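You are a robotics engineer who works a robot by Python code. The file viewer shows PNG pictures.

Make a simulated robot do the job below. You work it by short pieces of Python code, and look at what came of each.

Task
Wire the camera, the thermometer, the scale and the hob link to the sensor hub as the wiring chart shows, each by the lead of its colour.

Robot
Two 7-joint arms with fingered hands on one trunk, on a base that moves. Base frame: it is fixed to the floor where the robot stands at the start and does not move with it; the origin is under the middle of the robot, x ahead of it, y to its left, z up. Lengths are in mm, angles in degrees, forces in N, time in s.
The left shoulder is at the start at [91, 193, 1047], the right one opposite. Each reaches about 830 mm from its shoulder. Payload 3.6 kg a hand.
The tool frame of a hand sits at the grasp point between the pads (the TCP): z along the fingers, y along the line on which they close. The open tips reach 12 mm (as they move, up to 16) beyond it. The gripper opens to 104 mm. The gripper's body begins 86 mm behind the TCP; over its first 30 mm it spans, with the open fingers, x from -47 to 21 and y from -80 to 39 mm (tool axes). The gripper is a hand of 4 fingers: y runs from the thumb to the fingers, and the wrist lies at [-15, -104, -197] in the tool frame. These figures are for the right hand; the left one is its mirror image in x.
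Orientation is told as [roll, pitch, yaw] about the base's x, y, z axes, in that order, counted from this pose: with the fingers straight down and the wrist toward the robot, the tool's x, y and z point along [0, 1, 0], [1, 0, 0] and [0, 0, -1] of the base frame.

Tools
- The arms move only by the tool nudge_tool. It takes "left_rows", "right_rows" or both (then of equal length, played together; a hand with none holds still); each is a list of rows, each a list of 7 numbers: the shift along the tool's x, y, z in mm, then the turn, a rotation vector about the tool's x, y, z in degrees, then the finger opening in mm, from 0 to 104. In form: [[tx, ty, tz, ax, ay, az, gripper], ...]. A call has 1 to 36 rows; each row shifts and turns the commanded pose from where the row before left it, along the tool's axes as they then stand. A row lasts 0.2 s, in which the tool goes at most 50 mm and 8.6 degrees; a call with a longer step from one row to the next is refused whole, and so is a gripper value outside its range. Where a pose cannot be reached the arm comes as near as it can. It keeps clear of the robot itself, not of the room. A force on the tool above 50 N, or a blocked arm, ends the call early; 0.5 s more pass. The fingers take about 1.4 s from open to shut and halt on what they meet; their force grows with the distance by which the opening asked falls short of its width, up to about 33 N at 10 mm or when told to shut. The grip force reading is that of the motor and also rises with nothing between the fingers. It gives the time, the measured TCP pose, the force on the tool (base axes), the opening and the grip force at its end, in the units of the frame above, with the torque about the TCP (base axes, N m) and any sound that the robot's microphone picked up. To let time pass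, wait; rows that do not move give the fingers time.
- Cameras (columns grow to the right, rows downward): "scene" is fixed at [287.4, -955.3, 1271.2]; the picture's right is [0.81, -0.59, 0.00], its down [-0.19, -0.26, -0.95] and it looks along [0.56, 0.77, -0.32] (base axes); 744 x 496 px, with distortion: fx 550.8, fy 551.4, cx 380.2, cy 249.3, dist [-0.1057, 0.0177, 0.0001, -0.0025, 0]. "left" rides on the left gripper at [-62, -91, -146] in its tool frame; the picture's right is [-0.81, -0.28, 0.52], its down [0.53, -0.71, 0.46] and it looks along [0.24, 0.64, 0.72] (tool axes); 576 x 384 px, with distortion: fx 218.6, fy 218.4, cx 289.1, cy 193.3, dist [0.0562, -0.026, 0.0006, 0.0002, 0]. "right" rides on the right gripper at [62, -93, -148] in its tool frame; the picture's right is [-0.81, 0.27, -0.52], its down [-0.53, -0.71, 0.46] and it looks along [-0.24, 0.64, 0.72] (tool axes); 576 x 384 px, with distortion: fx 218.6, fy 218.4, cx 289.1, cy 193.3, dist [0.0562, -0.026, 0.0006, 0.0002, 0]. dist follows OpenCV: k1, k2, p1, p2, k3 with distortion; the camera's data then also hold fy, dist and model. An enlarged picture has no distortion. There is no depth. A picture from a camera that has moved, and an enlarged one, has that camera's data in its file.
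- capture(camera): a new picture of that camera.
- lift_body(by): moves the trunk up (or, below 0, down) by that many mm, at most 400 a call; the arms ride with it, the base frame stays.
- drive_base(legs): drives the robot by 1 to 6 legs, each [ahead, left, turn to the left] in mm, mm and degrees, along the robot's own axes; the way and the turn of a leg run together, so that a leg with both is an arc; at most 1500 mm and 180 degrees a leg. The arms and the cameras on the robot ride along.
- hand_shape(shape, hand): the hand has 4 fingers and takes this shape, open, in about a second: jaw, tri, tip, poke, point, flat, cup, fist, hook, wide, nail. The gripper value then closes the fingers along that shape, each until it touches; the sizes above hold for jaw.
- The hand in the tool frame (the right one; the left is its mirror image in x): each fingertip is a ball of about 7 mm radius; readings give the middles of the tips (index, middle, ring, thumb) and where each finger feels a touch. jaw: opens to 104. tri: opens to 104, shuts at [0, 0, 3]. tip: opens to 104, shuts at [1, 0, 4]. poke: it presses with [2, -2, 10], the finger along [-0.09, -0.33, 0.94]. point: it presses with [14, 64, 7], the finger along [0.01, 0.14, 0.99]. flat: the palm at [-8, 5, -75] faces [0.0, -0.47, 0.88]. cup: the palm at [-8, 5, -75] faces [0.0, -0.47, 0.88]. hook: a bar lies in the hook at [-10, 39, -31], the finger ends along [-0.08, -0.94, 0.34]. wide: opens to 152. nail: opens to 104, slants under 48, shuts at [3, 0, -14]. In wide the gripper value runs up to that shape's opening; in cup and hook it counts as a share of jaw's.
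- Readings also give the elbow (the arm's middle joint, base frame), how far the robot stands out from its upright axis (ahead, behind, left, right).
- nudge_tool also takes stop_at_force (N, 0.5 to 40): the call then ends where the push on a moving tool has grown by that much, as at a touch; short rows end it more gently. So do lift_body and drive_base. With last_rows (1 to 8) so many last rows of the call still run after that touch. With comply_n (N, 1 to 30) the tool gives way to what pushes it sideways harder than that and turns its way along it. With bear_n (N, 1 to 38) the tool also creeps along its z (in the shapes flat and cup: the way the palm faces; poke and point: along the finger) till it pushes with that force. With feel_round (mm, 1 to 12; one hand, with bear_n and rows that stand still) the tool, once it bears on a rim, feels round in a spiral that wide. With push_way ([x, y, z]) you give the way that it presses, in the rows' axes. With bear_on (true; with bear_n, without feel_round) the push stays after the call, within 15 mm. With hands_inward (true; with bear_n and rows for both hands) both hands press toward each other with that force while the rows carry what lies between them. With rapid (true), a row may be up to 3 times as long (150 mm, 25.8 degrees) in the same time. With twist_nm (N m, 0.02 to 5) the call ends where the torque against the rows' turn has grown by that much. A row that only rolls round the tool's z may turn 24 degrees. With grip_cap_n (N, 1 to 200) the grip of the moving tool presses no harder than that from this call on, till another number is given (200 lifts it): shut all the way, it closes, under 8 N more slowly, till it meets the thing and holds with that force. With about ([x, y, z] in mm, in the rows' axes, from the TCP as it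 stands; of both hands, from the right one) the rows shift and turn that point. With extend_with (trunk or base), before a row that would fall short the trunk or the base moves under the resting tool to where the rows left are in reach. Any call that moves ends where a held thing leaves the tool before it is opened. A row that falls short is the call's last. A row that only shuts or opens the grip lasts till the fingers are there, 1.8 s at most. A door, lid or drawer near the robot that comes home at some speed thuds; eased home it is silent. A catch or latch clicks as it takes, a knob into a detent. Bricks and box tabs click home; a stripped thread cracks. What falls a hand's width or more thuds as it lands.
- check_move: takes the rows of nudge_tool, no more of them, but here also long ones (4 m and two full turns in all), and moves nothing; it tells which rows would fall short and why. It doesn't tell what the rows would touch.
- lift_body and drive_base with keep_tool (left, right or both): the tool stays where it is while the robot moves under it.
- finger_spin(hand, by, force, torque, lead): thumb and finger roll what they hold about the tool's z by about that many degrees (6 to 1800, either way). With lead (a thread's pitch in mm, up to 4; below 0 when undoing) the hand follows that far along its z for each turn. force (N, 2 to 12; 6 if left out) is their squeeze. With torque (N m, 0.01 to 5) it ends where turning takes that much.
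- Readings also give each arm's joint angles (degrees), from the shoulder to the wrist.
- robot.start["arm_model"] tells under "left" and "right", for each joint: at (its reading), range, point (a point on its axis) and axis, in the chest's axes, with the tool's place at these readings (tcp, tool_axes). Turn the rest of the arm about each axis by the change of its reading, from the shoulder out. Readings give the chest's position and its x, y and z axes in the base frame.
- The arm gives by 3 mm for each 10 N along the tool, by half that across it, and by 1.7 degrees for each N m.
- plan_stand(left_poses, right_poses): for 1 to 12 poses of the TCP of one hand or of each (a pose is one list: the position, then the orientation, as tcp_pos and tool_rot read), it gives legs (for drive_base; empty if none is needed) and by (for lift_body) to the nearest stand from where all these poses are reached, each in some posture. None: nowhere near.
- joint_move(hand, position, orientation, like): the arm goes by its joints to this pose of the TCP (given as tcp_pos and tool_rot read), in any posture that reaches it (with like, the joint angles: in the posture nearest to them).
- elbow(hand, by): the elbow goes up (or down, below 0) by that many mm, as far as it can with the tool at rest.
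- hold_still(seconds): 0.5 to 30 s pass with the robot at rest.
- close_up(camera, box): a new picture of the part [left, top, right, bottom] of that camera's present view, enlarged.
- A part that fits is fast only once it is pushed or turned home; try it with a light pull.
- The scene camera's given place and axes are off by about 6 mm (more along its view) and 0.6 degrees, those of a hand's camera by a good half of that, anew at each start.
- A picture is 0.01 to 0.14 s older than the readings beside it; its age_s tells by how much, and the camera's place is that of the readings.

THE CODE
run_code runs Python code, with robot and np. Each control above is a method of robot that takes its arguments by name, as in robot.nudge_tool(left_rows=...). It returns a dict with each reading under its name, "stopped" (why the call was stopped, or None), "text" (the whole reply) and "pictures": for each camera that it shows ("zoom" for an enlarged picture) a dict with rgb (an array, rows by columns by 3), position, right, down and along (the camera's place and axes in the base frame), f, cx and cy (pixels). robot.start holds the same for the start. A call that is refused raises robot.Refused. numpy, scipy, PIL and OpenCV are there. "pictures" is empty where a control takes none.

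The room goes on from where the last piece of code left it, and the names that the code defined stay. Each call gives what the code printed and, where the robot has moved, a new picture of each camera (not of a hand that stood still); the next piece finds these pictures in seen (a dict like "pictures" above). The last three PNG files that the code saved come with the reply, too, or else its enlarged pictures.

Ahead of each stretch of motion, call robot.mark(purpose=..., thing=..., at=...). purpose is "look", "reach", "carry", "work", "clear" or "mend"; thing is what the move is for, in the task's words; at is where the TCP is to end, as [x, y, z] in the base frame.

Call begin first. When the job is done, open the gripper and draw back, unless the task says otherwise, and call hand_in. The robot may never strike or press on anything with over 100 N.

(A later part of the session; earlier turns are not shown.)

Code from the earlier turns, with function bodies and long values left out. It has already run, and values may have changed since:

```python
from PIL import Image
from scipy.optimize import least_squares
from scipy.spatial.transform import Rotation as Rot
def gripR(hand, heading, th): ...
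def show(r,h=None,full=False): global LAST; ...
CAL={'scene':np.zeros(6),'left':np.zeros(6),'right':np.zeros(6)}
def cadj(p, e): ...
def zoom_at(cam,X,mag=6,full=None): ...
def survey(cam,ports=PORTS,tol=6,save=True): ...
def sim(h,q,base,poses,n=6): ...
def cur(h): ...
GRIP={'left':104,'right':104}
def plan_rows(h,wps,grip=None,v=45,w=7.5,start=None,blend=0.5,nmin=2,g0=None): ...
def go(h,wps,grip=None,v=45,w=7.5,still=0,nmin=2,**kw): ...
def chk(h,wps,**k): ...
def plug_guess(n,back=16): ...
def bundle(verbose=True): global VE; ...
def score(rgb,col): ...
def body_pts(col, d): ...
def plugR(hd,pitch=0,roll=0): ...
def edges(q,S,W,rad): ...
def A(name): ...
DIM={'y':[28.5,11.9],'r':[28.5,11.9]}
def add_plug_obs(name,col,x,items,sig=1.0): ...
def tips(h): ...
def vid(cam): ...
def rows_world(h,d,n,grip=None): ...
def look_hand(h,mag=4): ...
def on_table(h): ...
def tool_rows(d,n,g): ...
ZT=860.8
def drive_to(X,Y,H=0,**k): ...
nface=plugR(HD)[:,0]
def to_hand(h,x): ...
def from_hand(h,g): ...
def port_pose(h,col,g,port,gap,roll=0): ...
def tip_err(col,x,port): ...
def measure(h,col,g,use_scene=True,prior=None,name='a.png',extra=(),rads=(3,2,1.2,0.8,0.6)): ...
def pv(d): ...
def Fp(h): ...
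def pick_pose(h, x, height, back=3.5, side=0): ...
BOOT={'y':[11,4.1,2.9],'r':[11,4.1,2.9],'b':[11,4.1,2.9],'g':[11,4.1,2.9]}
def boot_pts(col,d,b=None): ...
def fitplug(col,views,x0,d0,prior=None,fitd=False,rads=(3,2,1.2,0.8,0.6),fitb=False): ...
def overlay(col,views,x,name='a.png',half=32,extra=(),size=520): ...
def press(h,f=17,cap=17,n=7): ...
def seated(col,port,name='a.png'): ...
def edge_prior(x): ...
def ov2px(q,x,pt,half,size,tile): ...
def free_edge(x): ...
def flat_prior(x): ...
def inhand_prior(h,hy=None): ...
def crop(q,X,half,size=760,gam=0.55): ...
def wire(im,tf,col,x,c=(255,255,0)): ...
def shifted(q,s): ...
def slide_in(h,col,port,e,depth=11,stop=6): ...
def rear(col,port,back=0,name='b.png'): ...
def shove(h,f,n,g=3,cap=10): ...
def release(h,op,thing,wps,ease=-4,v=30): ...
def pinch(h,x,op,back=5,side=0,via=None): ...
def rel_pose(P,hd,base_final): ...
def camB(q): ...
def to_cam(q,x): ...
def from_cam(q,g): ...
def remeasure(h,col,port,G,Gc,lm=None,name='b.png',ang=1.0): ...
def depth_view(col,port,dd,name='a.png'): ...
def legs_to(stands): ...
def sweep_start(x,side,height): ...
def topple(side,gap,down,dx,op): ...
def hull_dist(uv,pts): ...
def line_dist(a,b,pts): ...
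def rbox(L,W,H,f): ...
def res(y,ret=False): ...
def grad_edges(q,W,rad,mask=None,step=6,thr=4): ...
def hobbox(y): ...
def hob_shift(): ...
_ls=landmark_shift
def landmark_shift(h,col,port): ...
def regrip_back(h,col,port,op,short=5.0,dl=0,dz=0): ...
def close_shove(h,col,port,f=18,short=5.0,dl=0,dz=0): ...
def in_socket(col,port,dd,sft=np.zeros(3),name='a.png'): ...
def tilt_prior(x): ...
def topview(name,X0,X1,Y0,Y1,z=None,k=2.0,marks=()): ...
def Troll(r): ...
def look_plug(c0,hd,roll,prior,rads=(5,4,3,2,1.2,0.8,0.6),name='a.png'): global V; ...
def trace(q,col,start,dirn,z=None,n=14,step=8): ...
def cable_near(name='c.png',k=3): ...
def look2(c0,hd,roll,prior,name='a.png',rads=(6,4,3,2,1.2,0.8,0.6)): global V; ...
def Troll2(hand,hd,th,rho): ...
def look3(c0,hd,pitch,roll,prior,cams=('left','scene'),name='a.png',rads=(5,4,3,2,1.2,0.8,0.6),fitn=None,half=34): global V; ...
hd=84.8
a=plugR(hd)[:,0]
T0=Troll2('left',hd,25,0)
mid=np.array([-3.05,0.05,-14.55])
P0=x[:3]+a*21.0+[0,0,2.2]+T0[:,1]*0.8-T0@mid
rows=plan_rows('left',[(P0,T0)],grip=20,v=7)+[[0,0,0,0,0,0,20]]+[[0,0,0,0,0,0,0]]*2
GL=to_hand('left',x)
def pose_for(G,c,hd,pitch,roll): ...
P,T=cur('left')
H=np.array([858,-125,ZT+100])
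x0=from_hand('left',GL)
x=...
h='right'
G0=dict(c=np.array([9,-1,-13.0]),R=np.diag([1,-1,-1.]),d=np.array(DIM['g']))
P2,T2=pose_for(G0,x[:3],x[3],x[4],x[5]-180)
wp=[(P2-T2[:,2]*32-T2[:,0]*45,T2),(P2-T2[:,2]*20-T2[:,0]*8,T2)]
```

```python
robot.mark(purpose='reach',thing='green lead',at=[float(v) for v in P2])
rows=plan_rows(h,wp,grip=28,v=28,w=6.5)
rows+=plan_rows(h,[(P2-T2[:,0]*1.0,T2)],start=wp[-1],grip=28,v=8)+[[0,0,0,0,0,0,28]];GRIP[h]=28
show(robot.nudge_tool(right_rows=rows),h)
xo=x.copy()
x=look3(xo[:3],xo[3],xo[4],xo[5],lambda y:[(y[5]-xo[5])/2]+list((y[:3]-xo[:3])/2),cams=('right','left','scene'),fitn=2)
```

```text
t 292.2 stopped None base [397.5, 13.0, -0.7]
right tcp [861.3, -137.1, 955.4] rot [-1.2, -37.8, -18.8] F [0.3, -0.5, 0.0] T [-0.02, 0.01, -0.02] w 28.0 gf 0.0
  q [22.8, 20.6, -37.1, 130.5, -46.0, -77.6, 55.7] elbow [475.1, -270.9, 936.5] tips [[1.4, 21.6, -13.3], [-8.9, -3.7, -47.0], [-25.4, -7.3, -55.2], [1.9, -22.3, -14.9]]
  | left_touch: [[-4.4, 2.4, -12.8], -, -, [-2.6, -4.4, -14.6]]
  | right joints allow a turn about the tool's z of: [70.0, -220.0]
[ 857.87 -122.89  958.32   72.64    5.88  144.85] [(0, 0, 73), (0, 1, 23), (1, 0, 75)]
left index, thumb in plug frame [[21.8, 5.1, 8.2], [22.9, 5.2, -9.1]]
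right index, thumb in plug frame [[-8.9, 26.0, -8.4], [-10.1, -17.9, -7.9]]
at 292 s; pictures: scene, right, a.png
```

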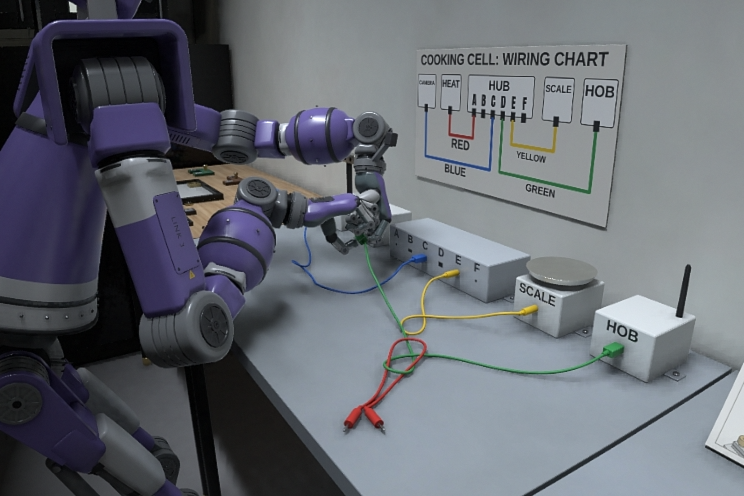

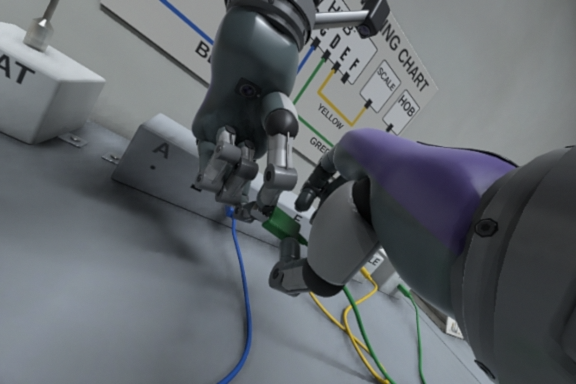

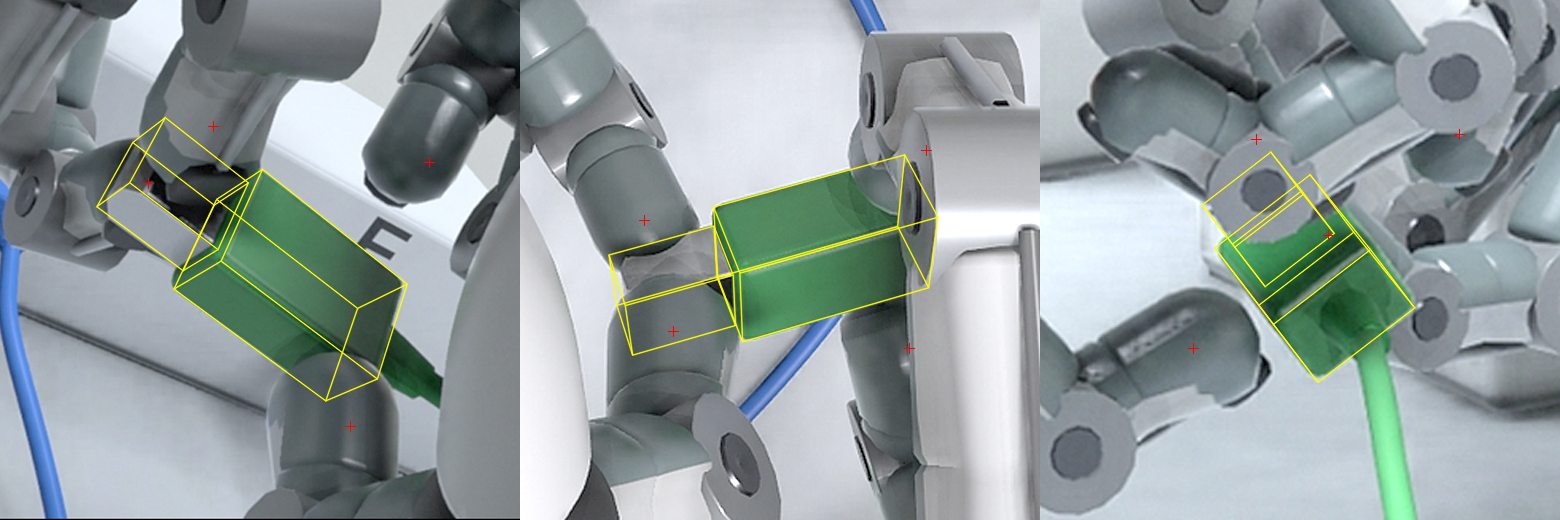

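```python
G0['c']=np.array([9,-1,-12.6]);P2,T2=pose_for(G0,x[:3],x[3],x[4],x[5]-180)
robot.mark(purpose='reach',thing='green lead',at=[float(v) for v in P2])
rows=plan_rows(h,[(P2,T2)],grip=28,v=6,w=4)+[[0,0,0,0,0,0,0]]*2;GRIP[h]=0
show(robot.nudge_tool(right_rows=rows,grip_cap_n=8))
xo=x.copy()
x=look3(xo[:3],xo[3],xo[4],xo[5],lambda y:[(y[5]-xo[5])/2]+list((y[:3]-xo[:3])/2),cams=('right','left','scene'),fitn=2)
print(to_hand(h,x))
```

```text
t 294.9 stopped None base [397.5, 13.0, -0.7]
left tcp [857.2, -103.2, 953.2] rot [-21.4, 52.7, -11.1] F [0.4, 0.0, -0.7] T [0.02, -0.01, 0.01] w 3.2 gf 9.0
  q [89.0, -1.7, -64.1, 53.8, 78.0, -95.8, 55.6] elbow [742.1, 167.3, 1130.5] tips [[-3.8, 6.6, -14.4], [8.0, -3.0, -58.5], [24.4, -3.3, -65.1], [-3.2, -10.3, -15.2]]
right tcp [863.3, -132.4, 946.9] rot [7.6, -34.7, -21.7] F [0.3, 0.3, -0.6] T [0.01, -0.02, 0.0] w 12.1 gf 8.1
  q [21.1, 21.6, -33.9, 131.4, -39.4, -73.6, 60.0] elbow [470.2, -276.8, 939.3] tips [[3.0, 13.1, -14.4], [-8.2, -3.1, -53.8], [-24.9, -6.7, -60.9], [3.1, -15.7, -15.3]]
  | left_mean force: [0.18, -0.23, -0.65]
  | left_touch: [[-3.7, 3.6, -13.0], -, -, [-3.0, -5.4, -15.3]]
  | right_mean force: [-0.21, 0.03, 0.18]
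  | right_touch: [[2.0, 7.8, -11.2], -, -, [0.6, -8.5, -11.6]]
  | right joints allow a turn about the tool's z of: [60.0, -330.0]
[ 857.05 -122.52  957.84   71.      4.93  145.93] [(0, 0, 70), (1, 0, 61)]
left index, thumb in plug frame [[22.0, 6.1, 7.5], [22.7, 5.6, -9.4]]
right index, thumb in plug frame [[-5.6, 14.7, -1.0], [-5.8, -14.1, -1.6]]
{'c': array([  8.71,  -1.55, -13.34]), 'R': array([[ 1.  , -0.01, -0.03],
       [ 0.01,  1.  , -0.01],
       [ 0.04,  0.01,  1.  ]]), 'd': array([27.3, 16.7, 11.7])}
at 295 s; pictures: scene, right, a.png
```

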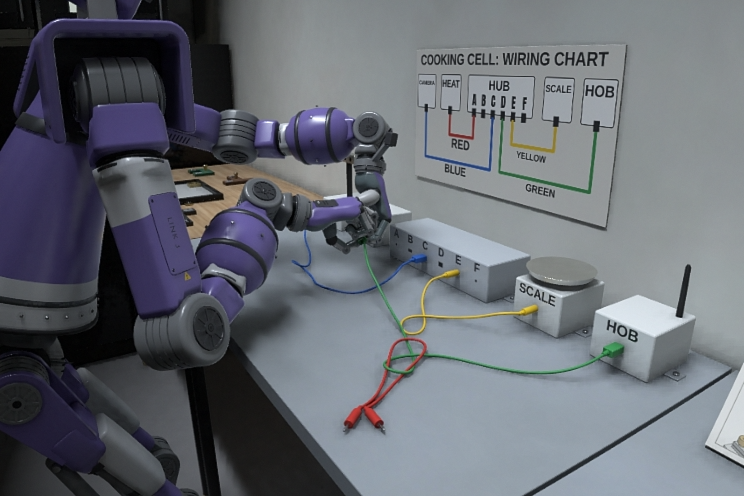

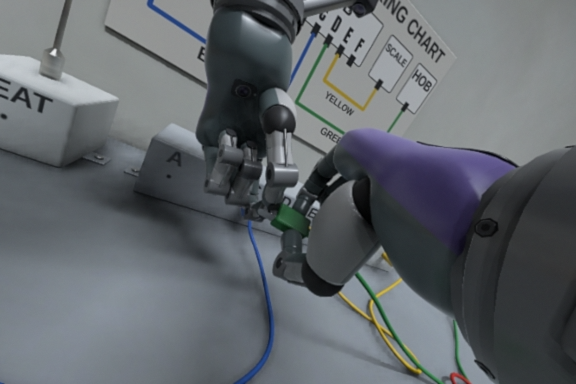

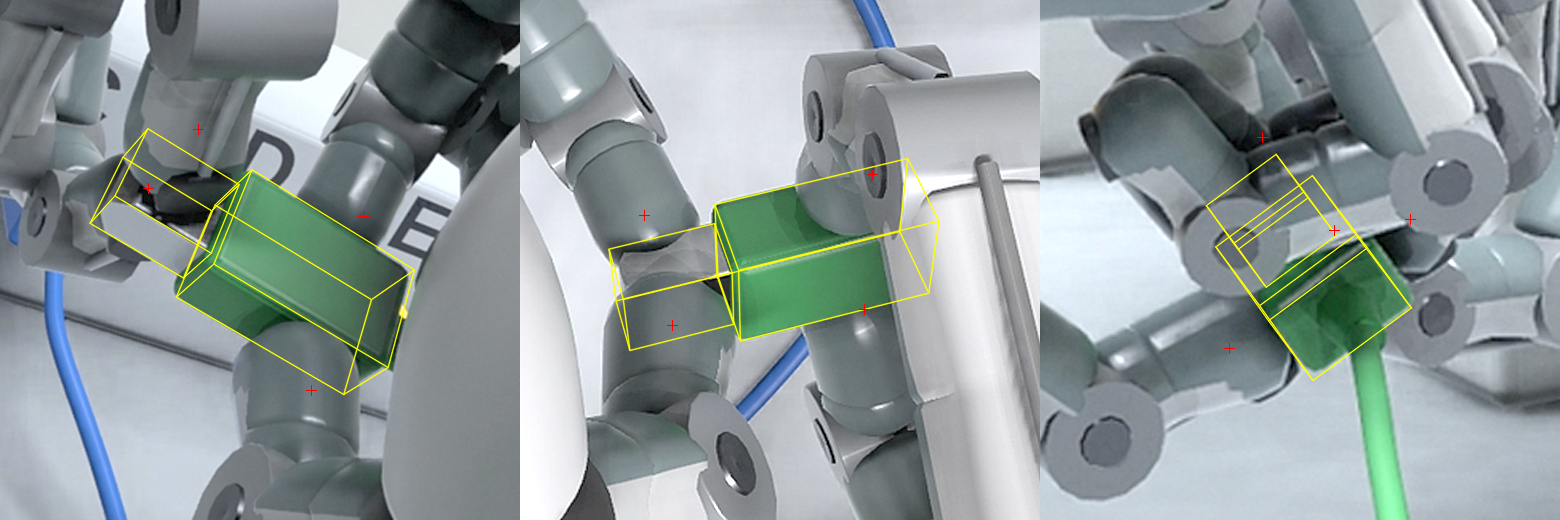

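```python
xr=x.copy();xr[5]-=180;G=to_hand(h,xr);print(G['R'].round(2))
a=plugR(*x[3:6])[:,0];Pl,Tl_=cur('left')
Ppark=np.array([829,158,1200.]);Tpark=gripR('left',270,0)
rl=[[0,0,0,0,0,0,22]]+plan_rows('left',[(Pl+a*22-Tl_[:,2]*8,Tl_),(Pl+a*70-Tl_[:,2]*45+[0,0,15],Tl_),(Ppark,Tpark)],grip=22,v=38,w=7.5)
Pd,Td=port_pose(h,'g',G,'D',16)
P,T=cur(h)
wpr=[(np.array([905,-178,935.]),gripR(h,22,0)),(Pd-nface*8+[0,0,16],Td),(Pd,Td)]
rr=[[0]*7]*4+plan_rows(h,wpr,grip=0,v=18,w=7)+[[0]*7]
print(len(rl),len(rr));n=max(len(rl),len(rr));rl+=[[0,0,0,0,0,0,22]]*(n-len(rl));rr+=[[0]*7]*(n-len(rr))
print(robot.check_move(left_rows=rl,right_rows=rr)['text'])
```

```text
[[ 1.    0.01  0.03]
 [ 0.01 -1.    0.01]
 [ 0.04 -0.01 -1.  ]]
13 20
every row is in reach
left fingertips at the last pose, as now bent (base frame): [[836.0, 152.0, 1214.0], [826.0, 164.0, 1259.0], [825.0, 181.0, 1265.0], [818.0, 153.0, 1215.0]]
right fingertips at the last pose, as now bent (base frame): [[949.0, -206.0, 897.0], [937.0, -187.0, 936.0], [921.0, -183.0, 942.0], [951.0, -178.0, 897.0]]
at 295 s; pictures: scene
```

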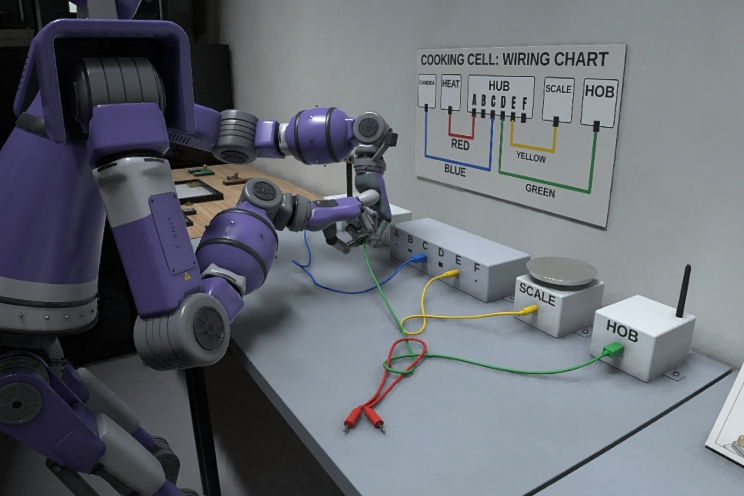

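```python
robot.mark(purpose='carry',thing='green lead',at=[float(v) for v in Pd])
show(robot.nudge_tool(left_rows=rl,right_rows=rr));GRIP['left']=22
sft=_ls(h,'b','C')
x0=from_hand(h,G)
V=[shifted(cadj(zoom_at(h,x0[:3]+nface*6,5),CAL[h]),sft),cadj(zoom_at('scene',x0[:3],6),CAL['scene'])]
x=fitplug('g',V,x0[:6],DIM['g'],prior=lambda y:[(y[5]-x0[5])/1.5,(y[3]-x0[3])/3,(y[4]-x0[4])/3]+list((y[:3]-x0[:3])/2),rads=(3,2,1.2,0.8,0.6));print(tip_err('g',x,'D'),tip_err('g',x0,'D'),fitplug.n)
a,tf=crop(V[0],x[:3]+nface*5,26,760,0.7);b,tf2=crop(V[1],x[:3]+nface*12,40,760,0.7)
Image.fromarray(np.concatenate([a,b],1)).save('raw.png');a=a.copy();b=b.copy();wire(a,tf,'g',x);wire(b,tf2,'g',x);Image.fromarray(np.concatenate([a,b],1)).save('a.png')
```

```text
t 300.0 stopped None base [397.5, 13.0, -0.7]
left tcp [829.3, 156.3, 1200.7] rot [0.1, 0.6, -0.1] F [-0.2, 0.0, -0.2] T [-0.01, 0.01, 0.03] w 22.7 gf 0.0
  q [118.8, 50.2, -62.7, 126.8, 77.4, -104.4, 71.0] elbow [669.6, 427.6, 1278.0] tips [[-3.6, 18.4, -14.6], [8.8, -3.4, -47.9], [24.8, -7.0, -54.5], [-2.2, -18.9, -14.3]]
right tcp [945.6, -192.5, 883.6] rot [2.3, -1.1, -93.4] F [-0.5, -1.1, 0.9] T [-0.02, 0.01, -0.01] w 12.0 gf 8.3
  q [58.5, -5.8, -11.2, 72.9, -38.8, -113.7, 90.7] elbow [655.0, -141.6, 1003.8] tips [[3.2, 13.5, -12.6], [-8.3, -2.8, -57.6], [-24.8, -4.7, -66.3], [3.1, -15.7, -15.3]]
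  | right_touch: [[0.9, 9.1, -11.3], -, -, [0.8, -8.8, -11.7]]
  | left joints allow a turn about the tool's z of: [210.0, -130.0]
  | right joints allow a turn about the tool's z of: [60.0, -230.0]
camera shift 0.006466002663510503 0.503651529091812 -0.15385126587091236 [(0, 0, 249), (0, 1, 53)]
[-17.28  -2.16  -1.16  -1.36  -1.54   0.33] [-17.4   -0.76   1.28  -0.06   0.3   -0.37] [(0, 0, 116), (0, 1, 4), (1, 0, 15), (1, 1, 13)]
at 300 s; pictures: scene, right, left, c.png, raw.png, a.png
```

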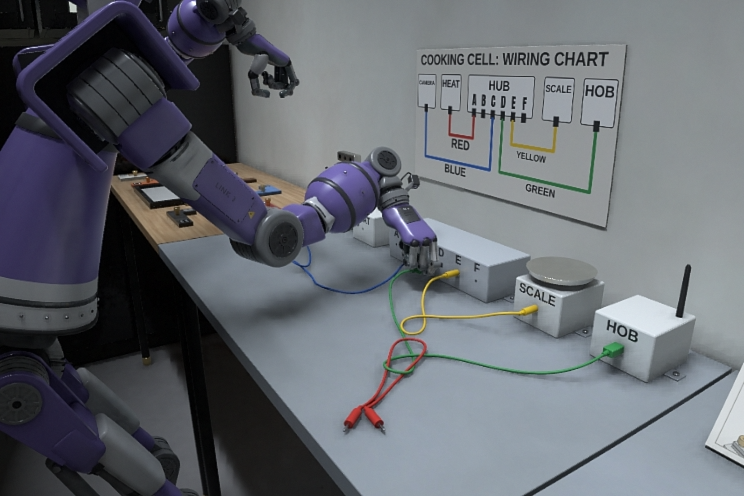

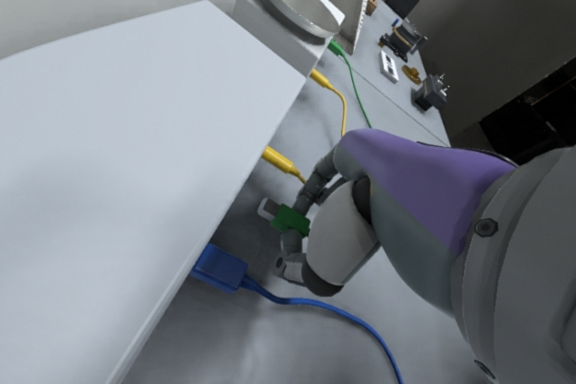

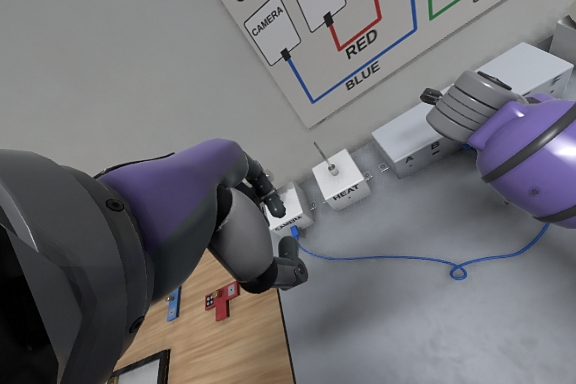

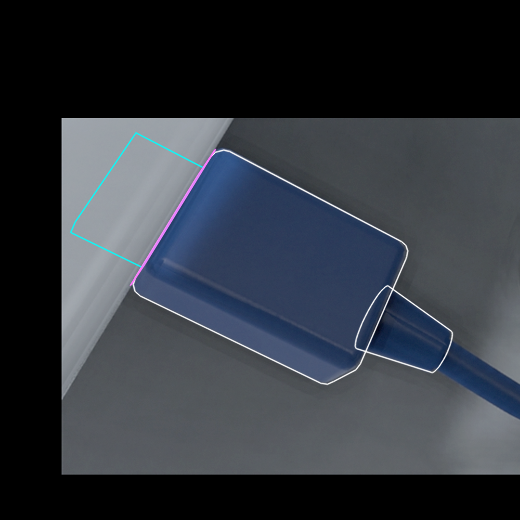

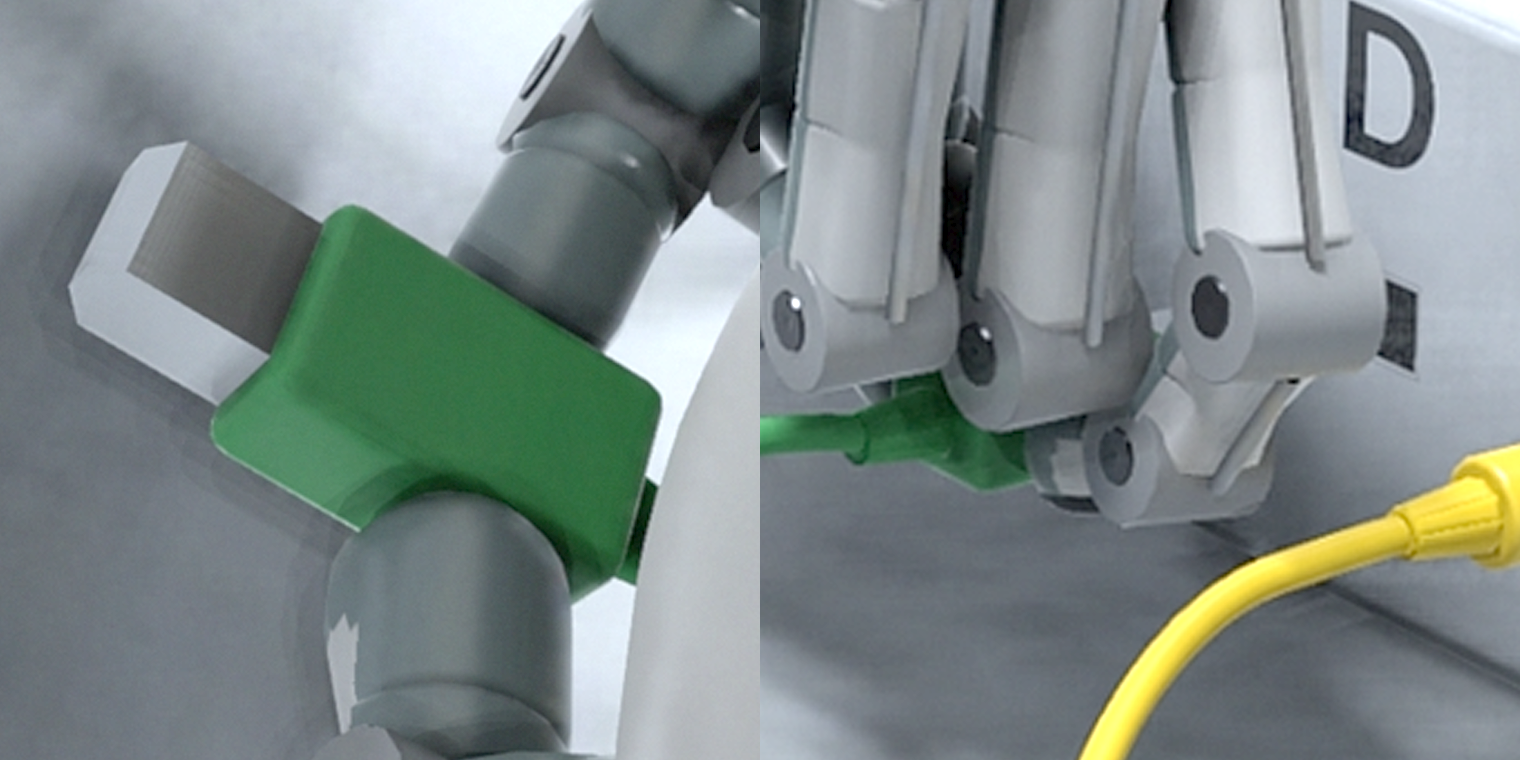

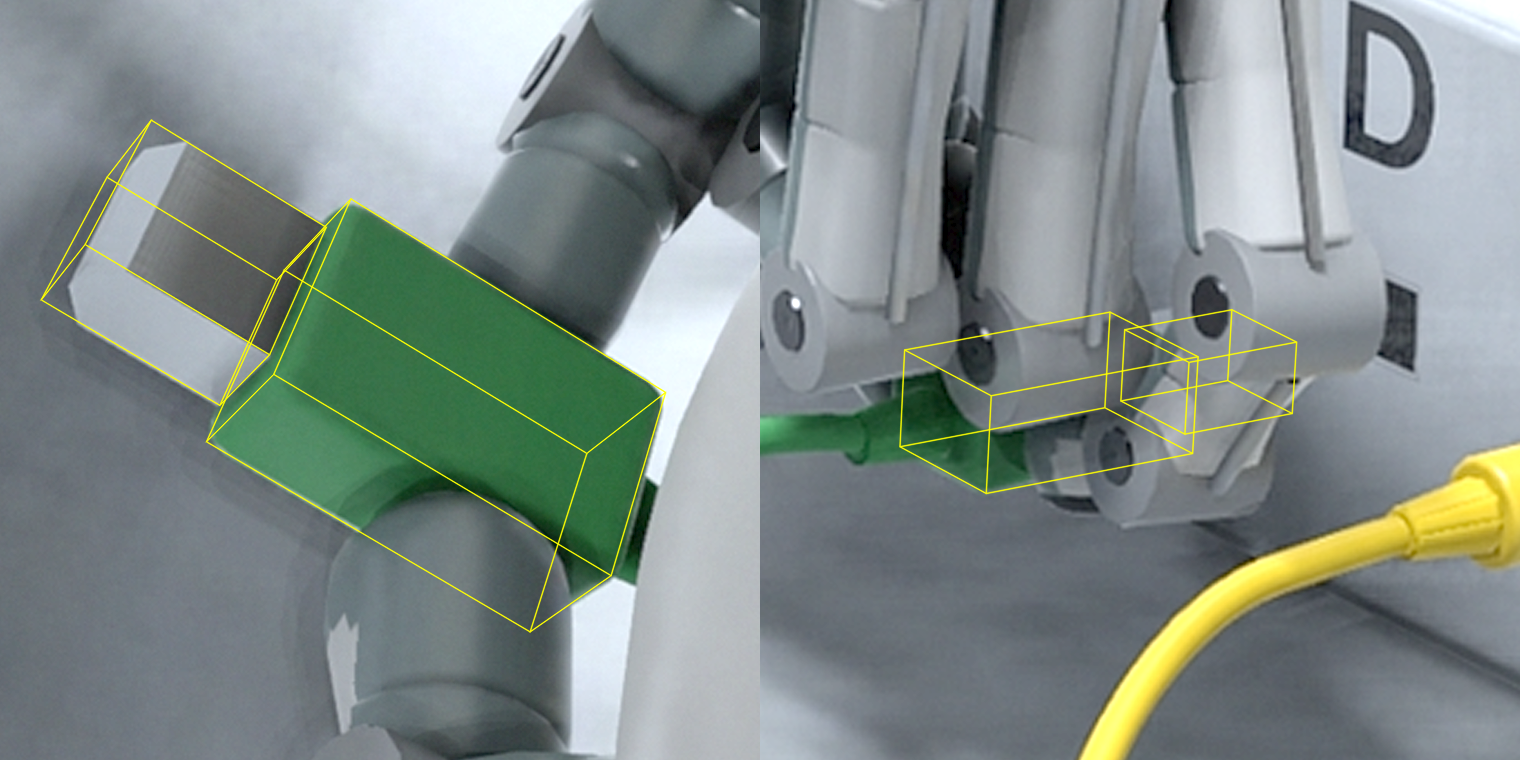

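```python
silH=np.array([(375,213),(430,246),(500,289),(570,332),(640,377),(345,206),(330,217),(213,430),(222,405),(230,458),(290,492),(355,528),(660,420),(645,480),(625,555),(590,592),(655,387)],float)
silS=np.array([(935,466),(965,484),(985,490),(1020,483)],float)-[760,0]
def res(y):
    c=y[:3];R=plugR(*y[3:6]);L,W,H,f,pl,pw,ph=27.27,16.71,11.6,1.58,11.2,11.45,7.91
    w=lambda p:c+np.atleast_2d(p)@R.T
    B=w(rbox(L,W,H,f));r=[hull_dist(tf(B),silH)/2.5,hull_dist(tf2(B),silS)/4]
    pin=lambda a,b,cc:w([L/2+a*pl,b*pw/2,cc*ph/2])
    def ln(t,p,q,pts,s): r.append(line_dist(t(p)[0],t(q)[0],np.array(pts,float))/s)
    ln(tf,pin(0,-1,1),pin(1,-1,1),[(190,142),(260,185),(320,221)],2.5)
    ln(tf,pin(1,-1,1),pin(1,1,1),[(186,146),(155,210),(128,270)],2.5)
    ln(tf,pin(0,1,1),pin(1,1,1),[(135,275),(200,313),(268,353)],2.5)
    ln(tf,pin(0,1,-1),pin(1,1,-1),[(85,324),(150,363),(212,401)],2.5)
    r.append((tf2(w([-L/2-BOOT['g'][0],0,0]))[0]-[98,438])/[15,4])
    return np.concatenate(r)
s=least_squares(res,x[:6],loss='soft_l1');xg=np.r_[s.x,DIM['g']];print(tip_err('g',xg,'D'),s.cost,np.sqrt(np.diag(np.linalg.inv(s.jac.T@s.jac))))
G=to_hand(h,xg);Gc=to_cam(V[0],xg);print(G)
```

```text
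[-17.29  -1.37  -0.02  -0.33  -0.14   0.39] 2.930665120363824 [0.12 0.18 0.23 0.52 0.71 0.86]
{'c': array([  8.76,  -1.08, -12.24]), 'R': array([[ 1.  ,  0.02,  0.04],
       [ 0.01, -1.  ,  0.03],
       [ 0.04, -0.03, -1.  ]]), 'd': array([27.3, 16.7, 11.7])}
at 300 s; pictures: none, as the robot has not moved
```

```python
rows=rows_world(h,pv([8,0.9,0]),1)+rows_world(h,pv([4,0.4,0]),1)+rows_world(h,pv([1.6,0,0]),1)+[[0]*7]
show(robot.nudge_tool(right_rows=rows),h)
x,e=remeasure(h,'g','D',G,Gc,lm=('b','C'))
```

```text
t 301.1 stopped None base [397.5, 13.0, -0.7]
right tcp [962.5, -193.1, 883.7] rot [2.3, -1.2, -93.4] F [-0.6, 0.1, 0.5] T [-0.02, 0.01, 0.0] w 11.9 gf 8.0
  q [62.1, -3.3, -15.5, 67.7, -32.5, -113.7, 94.9] elbow [670.5, -156.9, 1016.0] tips [[3.2, 13.5, -12.6], [-8.3, -2.8, -57.6], [-24.8, -3.2, -65.3], [2.3, -14.3, -15.8]]
  | right_touch: [[0.4, 8.1, -9.8], -, -, [0.2, -8.8, -11.5]]
  | right joints allow a turn about the tool's z of: [40.0, -210.0]
camera shift -0.9969177211717193 -0.11654798216585525 0.27053086477815214 [(0, 0, 154), (0, 1, 49)]
tip err [-4.04  2.04 -0.03  1.87 -0.19  0.48] | hand cam [-3.84  1.8  -0.06  1.91  0.24  0.48] | by TCP [-0.39 -0.79  0.08 -0.33 -0.14  0.29] [(0, 0, 17), (0, 1, 13)]
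at 301 s; pictures: scene, right, c.png, b.png
```

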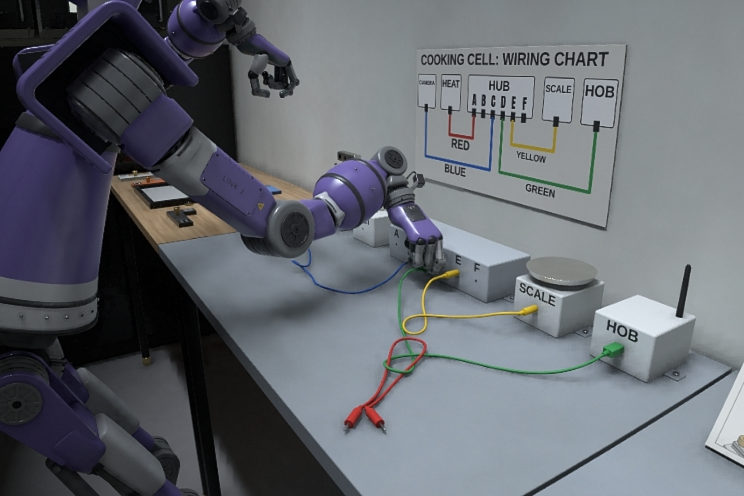

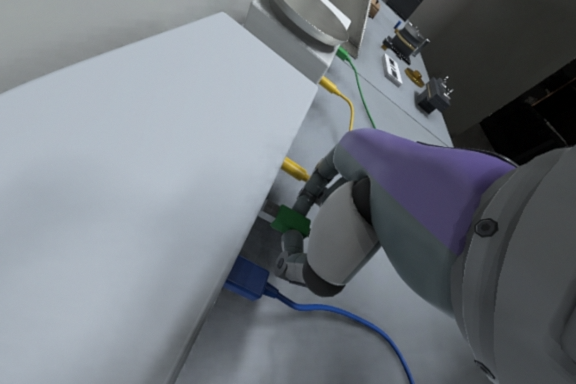

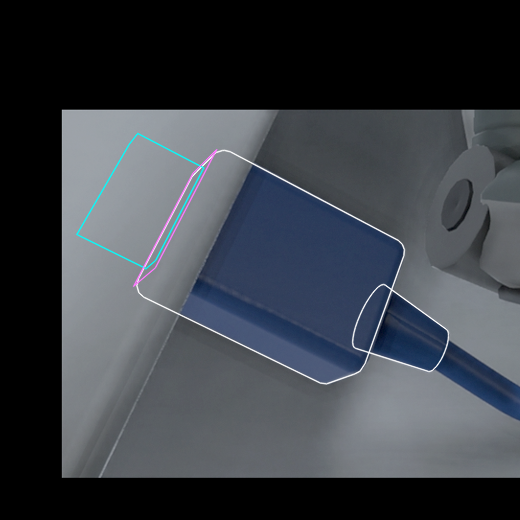

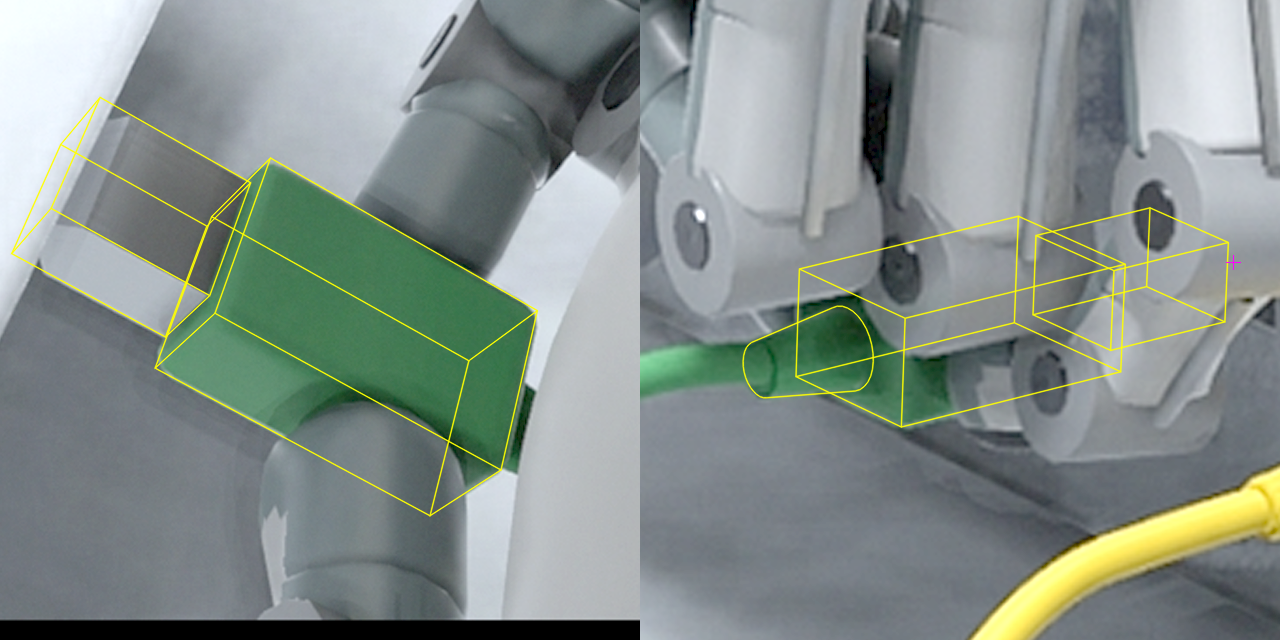

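```python
robot.mark(purpose='work',thing='green lead',at=[float(v) for v in cur(h)[0]+nface*18])
rows=rows_world(h,pv([1.3,-0.9,0]),1);rows[0][5]=1.5
rows+=[[1.8,0,0.0,0,0,0,0]]*0
T=cur(h)[1]@Rot.from_euler('z',1.5,degrees=True).as_matrix();st=T.T@nface*1.8
rows+=[[float(st[0]),float(st[1]),float(st[2]),0,0,0,0]]*8
P0=cur(h)[0];r=show(robot.nudge_tool(right_rows=rows,stop_at_force=5),h);print((cur(h)[0]-P0)@nface+e[0],Fp(h))
x,e=remeasure(h,'g','D',G,Gc,lm=('b','C'),ang=2)
```

```text
t 303.3 stopped stopped in row 8 (right hand): the force on the tool changed by as much as was asked; the commanded pose now lies on the row's line, as far along as the tool got base [397.6, 13.0, -0.7]
right tcp [969.5, -193.7, 882.5] rot [2.3, -1.1, -94.6] F [-0.3, -0.7, 0.1] T [-0.02, -0.03, -0.01] w 11.3 gf 8.1
  q [65.1, -0.9, -19.7, 63.5, -26.2, -114.0, 99.6] elbow [680.5, -164.4, 1028.1] tips [[3.2, 13.5, -12.6], [-8.3, -2.8, -57.6], [-24.8, -3.2, -65.3], [1.1, -14.9, -15.1]]
  | right_touch: [[1.3, 7.5, -11.5], -, -, [0.7, -8.7, -13.9]]
  | right joints allow a turn about the tool's z of: [40.0, -210.0]
  | stopped in row 8 (right hand): the force on the tool changed by as much as was asked; the commanded pose now lies on the row's line, as far along as the tool got
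2.9852628866684325 [-0.25 -0.72  0.1 ]
camera shift 0.018430660395950624 0.4242511737093823 -0.1365020961021628 [(0, 0, 130), (0, 1, 46)]
tip err [ 4.02 -0.61  0.12 -1.12  1.71  0.51] | hand cam [ 4.6  -0.63  0.48 -1.1   0.73  0.5 ] | by TCP [ 6.65 -1.69 -1.12 -1.53 -0.14  0.39] [(0, 0, 17), (0, 1, 12)]
at 303 s; pictures: scene, right, c.png, b.png
```

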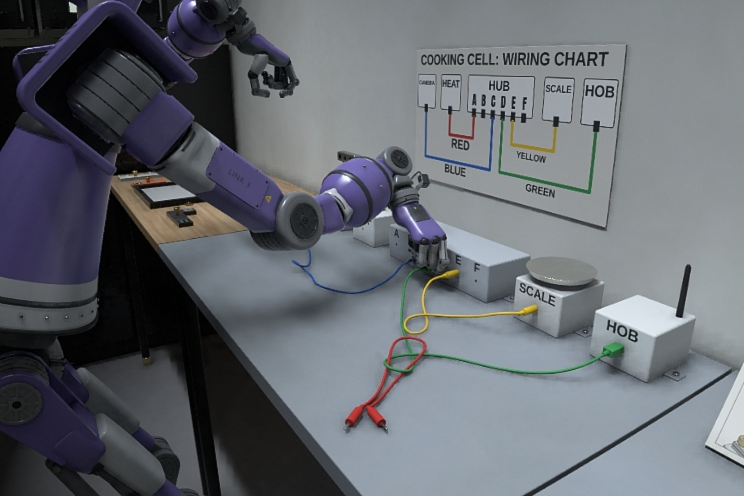

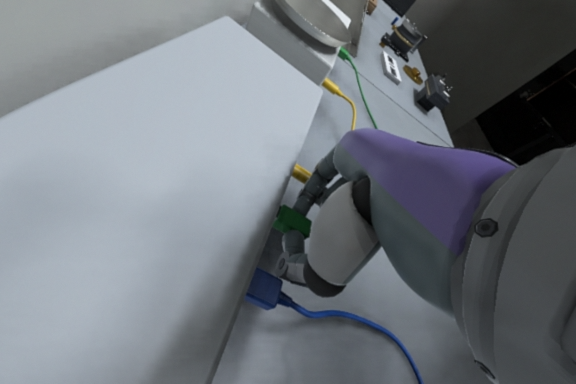

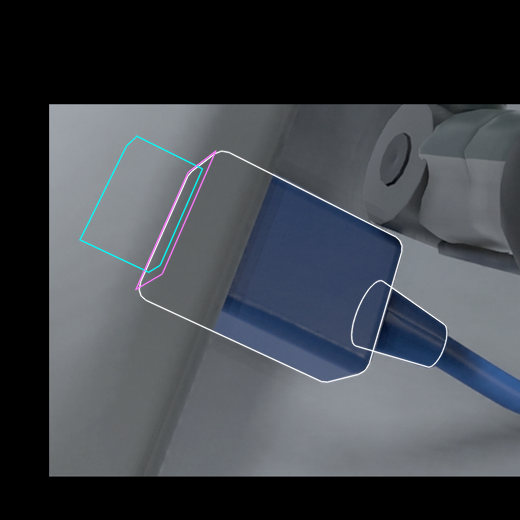

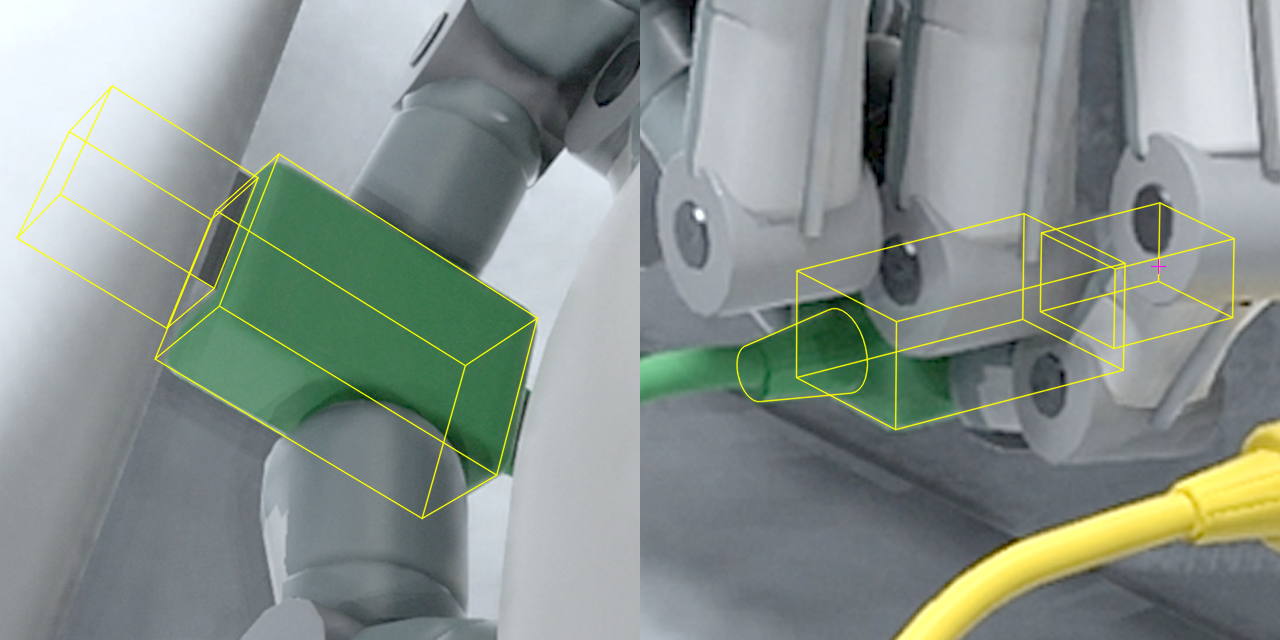

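```python
P0,T=cur(h);way=[float(v) for v in T.T@nface]
rows=rows_world(h,pv([1.0,0.4,0]),1)+[[0]*7]*5;rows[0][5]=-0.8
r=show(robot.nudge_tool(right_rows=rows,bear_n=8,push_way=way,grip_cap_n=11),h);print((cur(h)[0]-P0)@nface,Fp(h))
x,e=remeasure(h,'g','D',G,Gc,lm=('b','C'),ang=2)
```

```text
t 304.7 stopped None base [397.5, 13.0, -0.7]
right tcp [971.0, -193.6, 883.0] rot [2.2, -1.0, -94.2] F [-5.4, -1.2, 1.0] T [0.02, -0.09, 0.04] w 11.2 gf 10.6
  q [65.5, -0.9, -19.7, 62.9, -26.0, -113.4, 99.3] elbow [683.0, -165.5, 1029.2] tips [[3.7, 12.1, -13.9], [-8.3, -2.8, -57.6], [-24.8, -3.2, -65.3], [1.1, -14.9, -15.1]]
  | left_mean force: [0.26, 0.19, -0.07]
  | right_mean force: [-5.58, -1.61, 0.37]
  | right_touch: [[0.6, 7.0, -10.6], -, -, [0.8, -9.2, -13.7]]
  | right joints allow a turn about the tool's z of: [30.0, -200.0]
1.4896351624646667 [-5.46 -1.99  0.37]
camera shift -1.1450516902701853 -1.1307919173365633 0.7446611507771195 [(0, 0, 125), (0, 1, 46)]
tip err [ 5.63 -2.01  1.02 -1.85  2.12  0.43] | hand cam [ 4.94 -0.99  0.68 -1.93 -0.87  0.43] | by TCP [ 8.16 -1.26 -0.68 -1.13 -0.24  0.48] [(0, 0, 16), (0, 1, 13)]
at 306 s; pictures: scene, c.png, b.png
```

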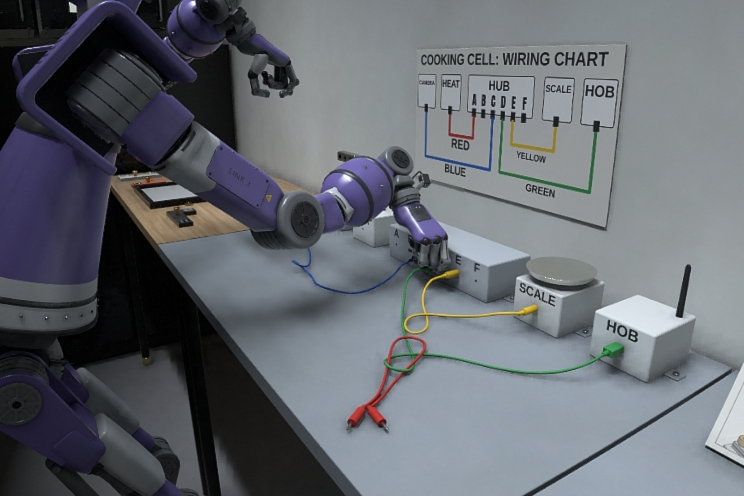

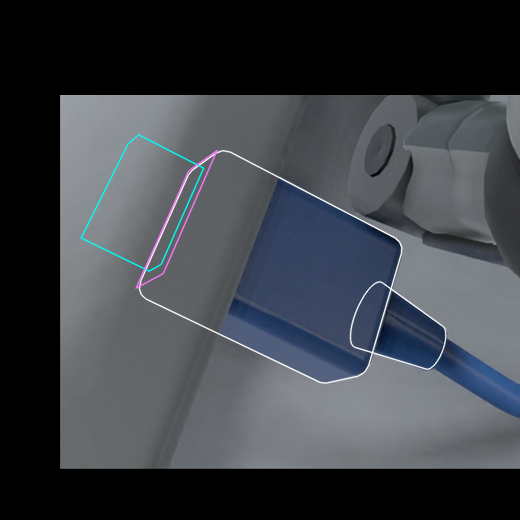

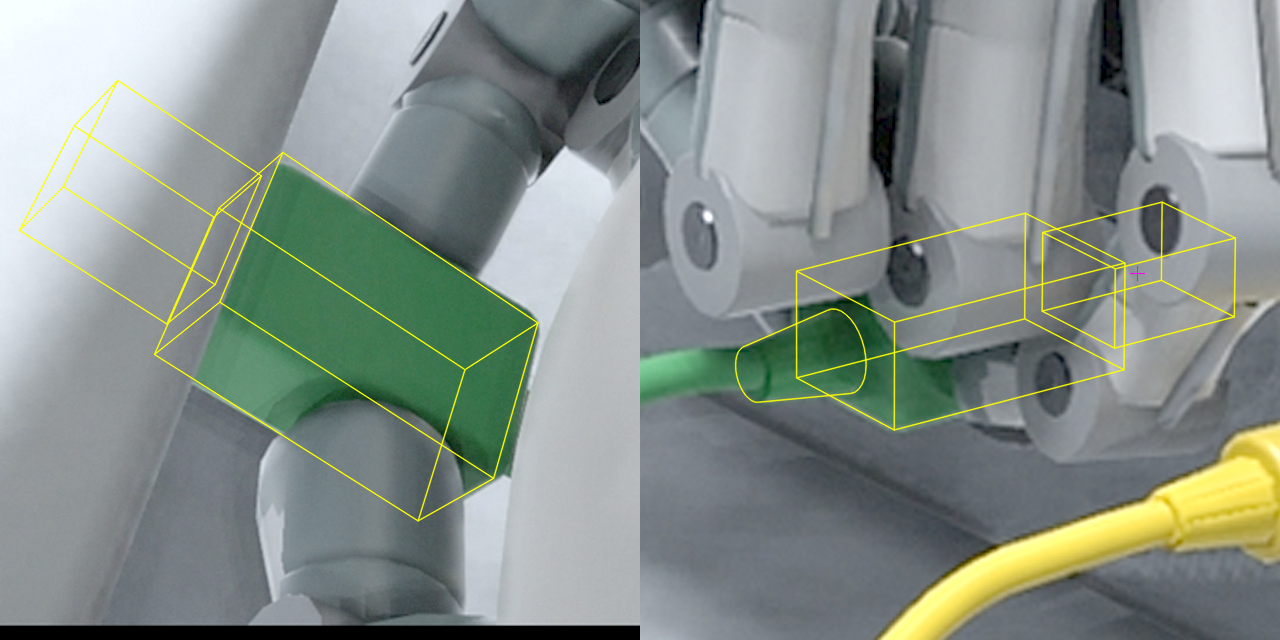

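```python
P0,T=cur(h);way=[float(v) for v in T.T@nface]
rows=rows_world(h,pv([0.6,-1.1,-0.2]),2)+[[0]*7]*4
r=show(robot.nudge_tool(right_rows=rows,bear_n=9,push_way=way,grip_cap_n=12),h);print((cur(h)[0]-P0)@nface,Fp(h))
x,e=remeasure(h,'g','D',G,Gc,lm=('b','C'),ang=2)
```

```text
t 308.9 stopped None base [397.5, 13.0, -0.7]
right tcp [974.3, -193.7, 881.1] rot [2.4, -1.0, -94.1] F [-6.0, 0.3, 0.4] T [0.01, -0.08, 0.03] w 11.2 gf 12.0
  q [66.0, -1.0, -19.6, 61.8, -26.0, -112.8, 99.4] elbow [687.5, -167.1, 1031.5] tips [[3.8, 12.0, -13.9], [-8.3, -2.8, -57.6], [-24.8, -3.2, -65.3], [2.0, -14.6, -15.2]]
  | left_mean force: [-0.21, -0.05, 0.27]
  | right_mean force: [-6.76, 0.34, 0.17]
  | right_touch: [[2.3, 6.9, -12.0], -, -, [2.0, -8.8, -13.6]]
  | right joints allow a turn about the tool's z of: [30.0, -200.0]
3.299103974857551 [-6.77 -0.12  0.17]
camera shift 0.08317746256768782 -0.8381022168749548 0.23706275379686303 [(0, 0, 123), (0, 1, 45)]
tip err [ 8.36 -0.99  0.45 -1.01  3.12  0.57] | hand cam [ 8.86 -1.14 -0.21 -1.03  0.8   0.57] | by TCP [11.41 -1.07 -2.46 -1.03 -0.04  0.49] [(0, 0, 18), (0, 1, 14)]
at 309 s; pictures: scene, c.png, b.png
```

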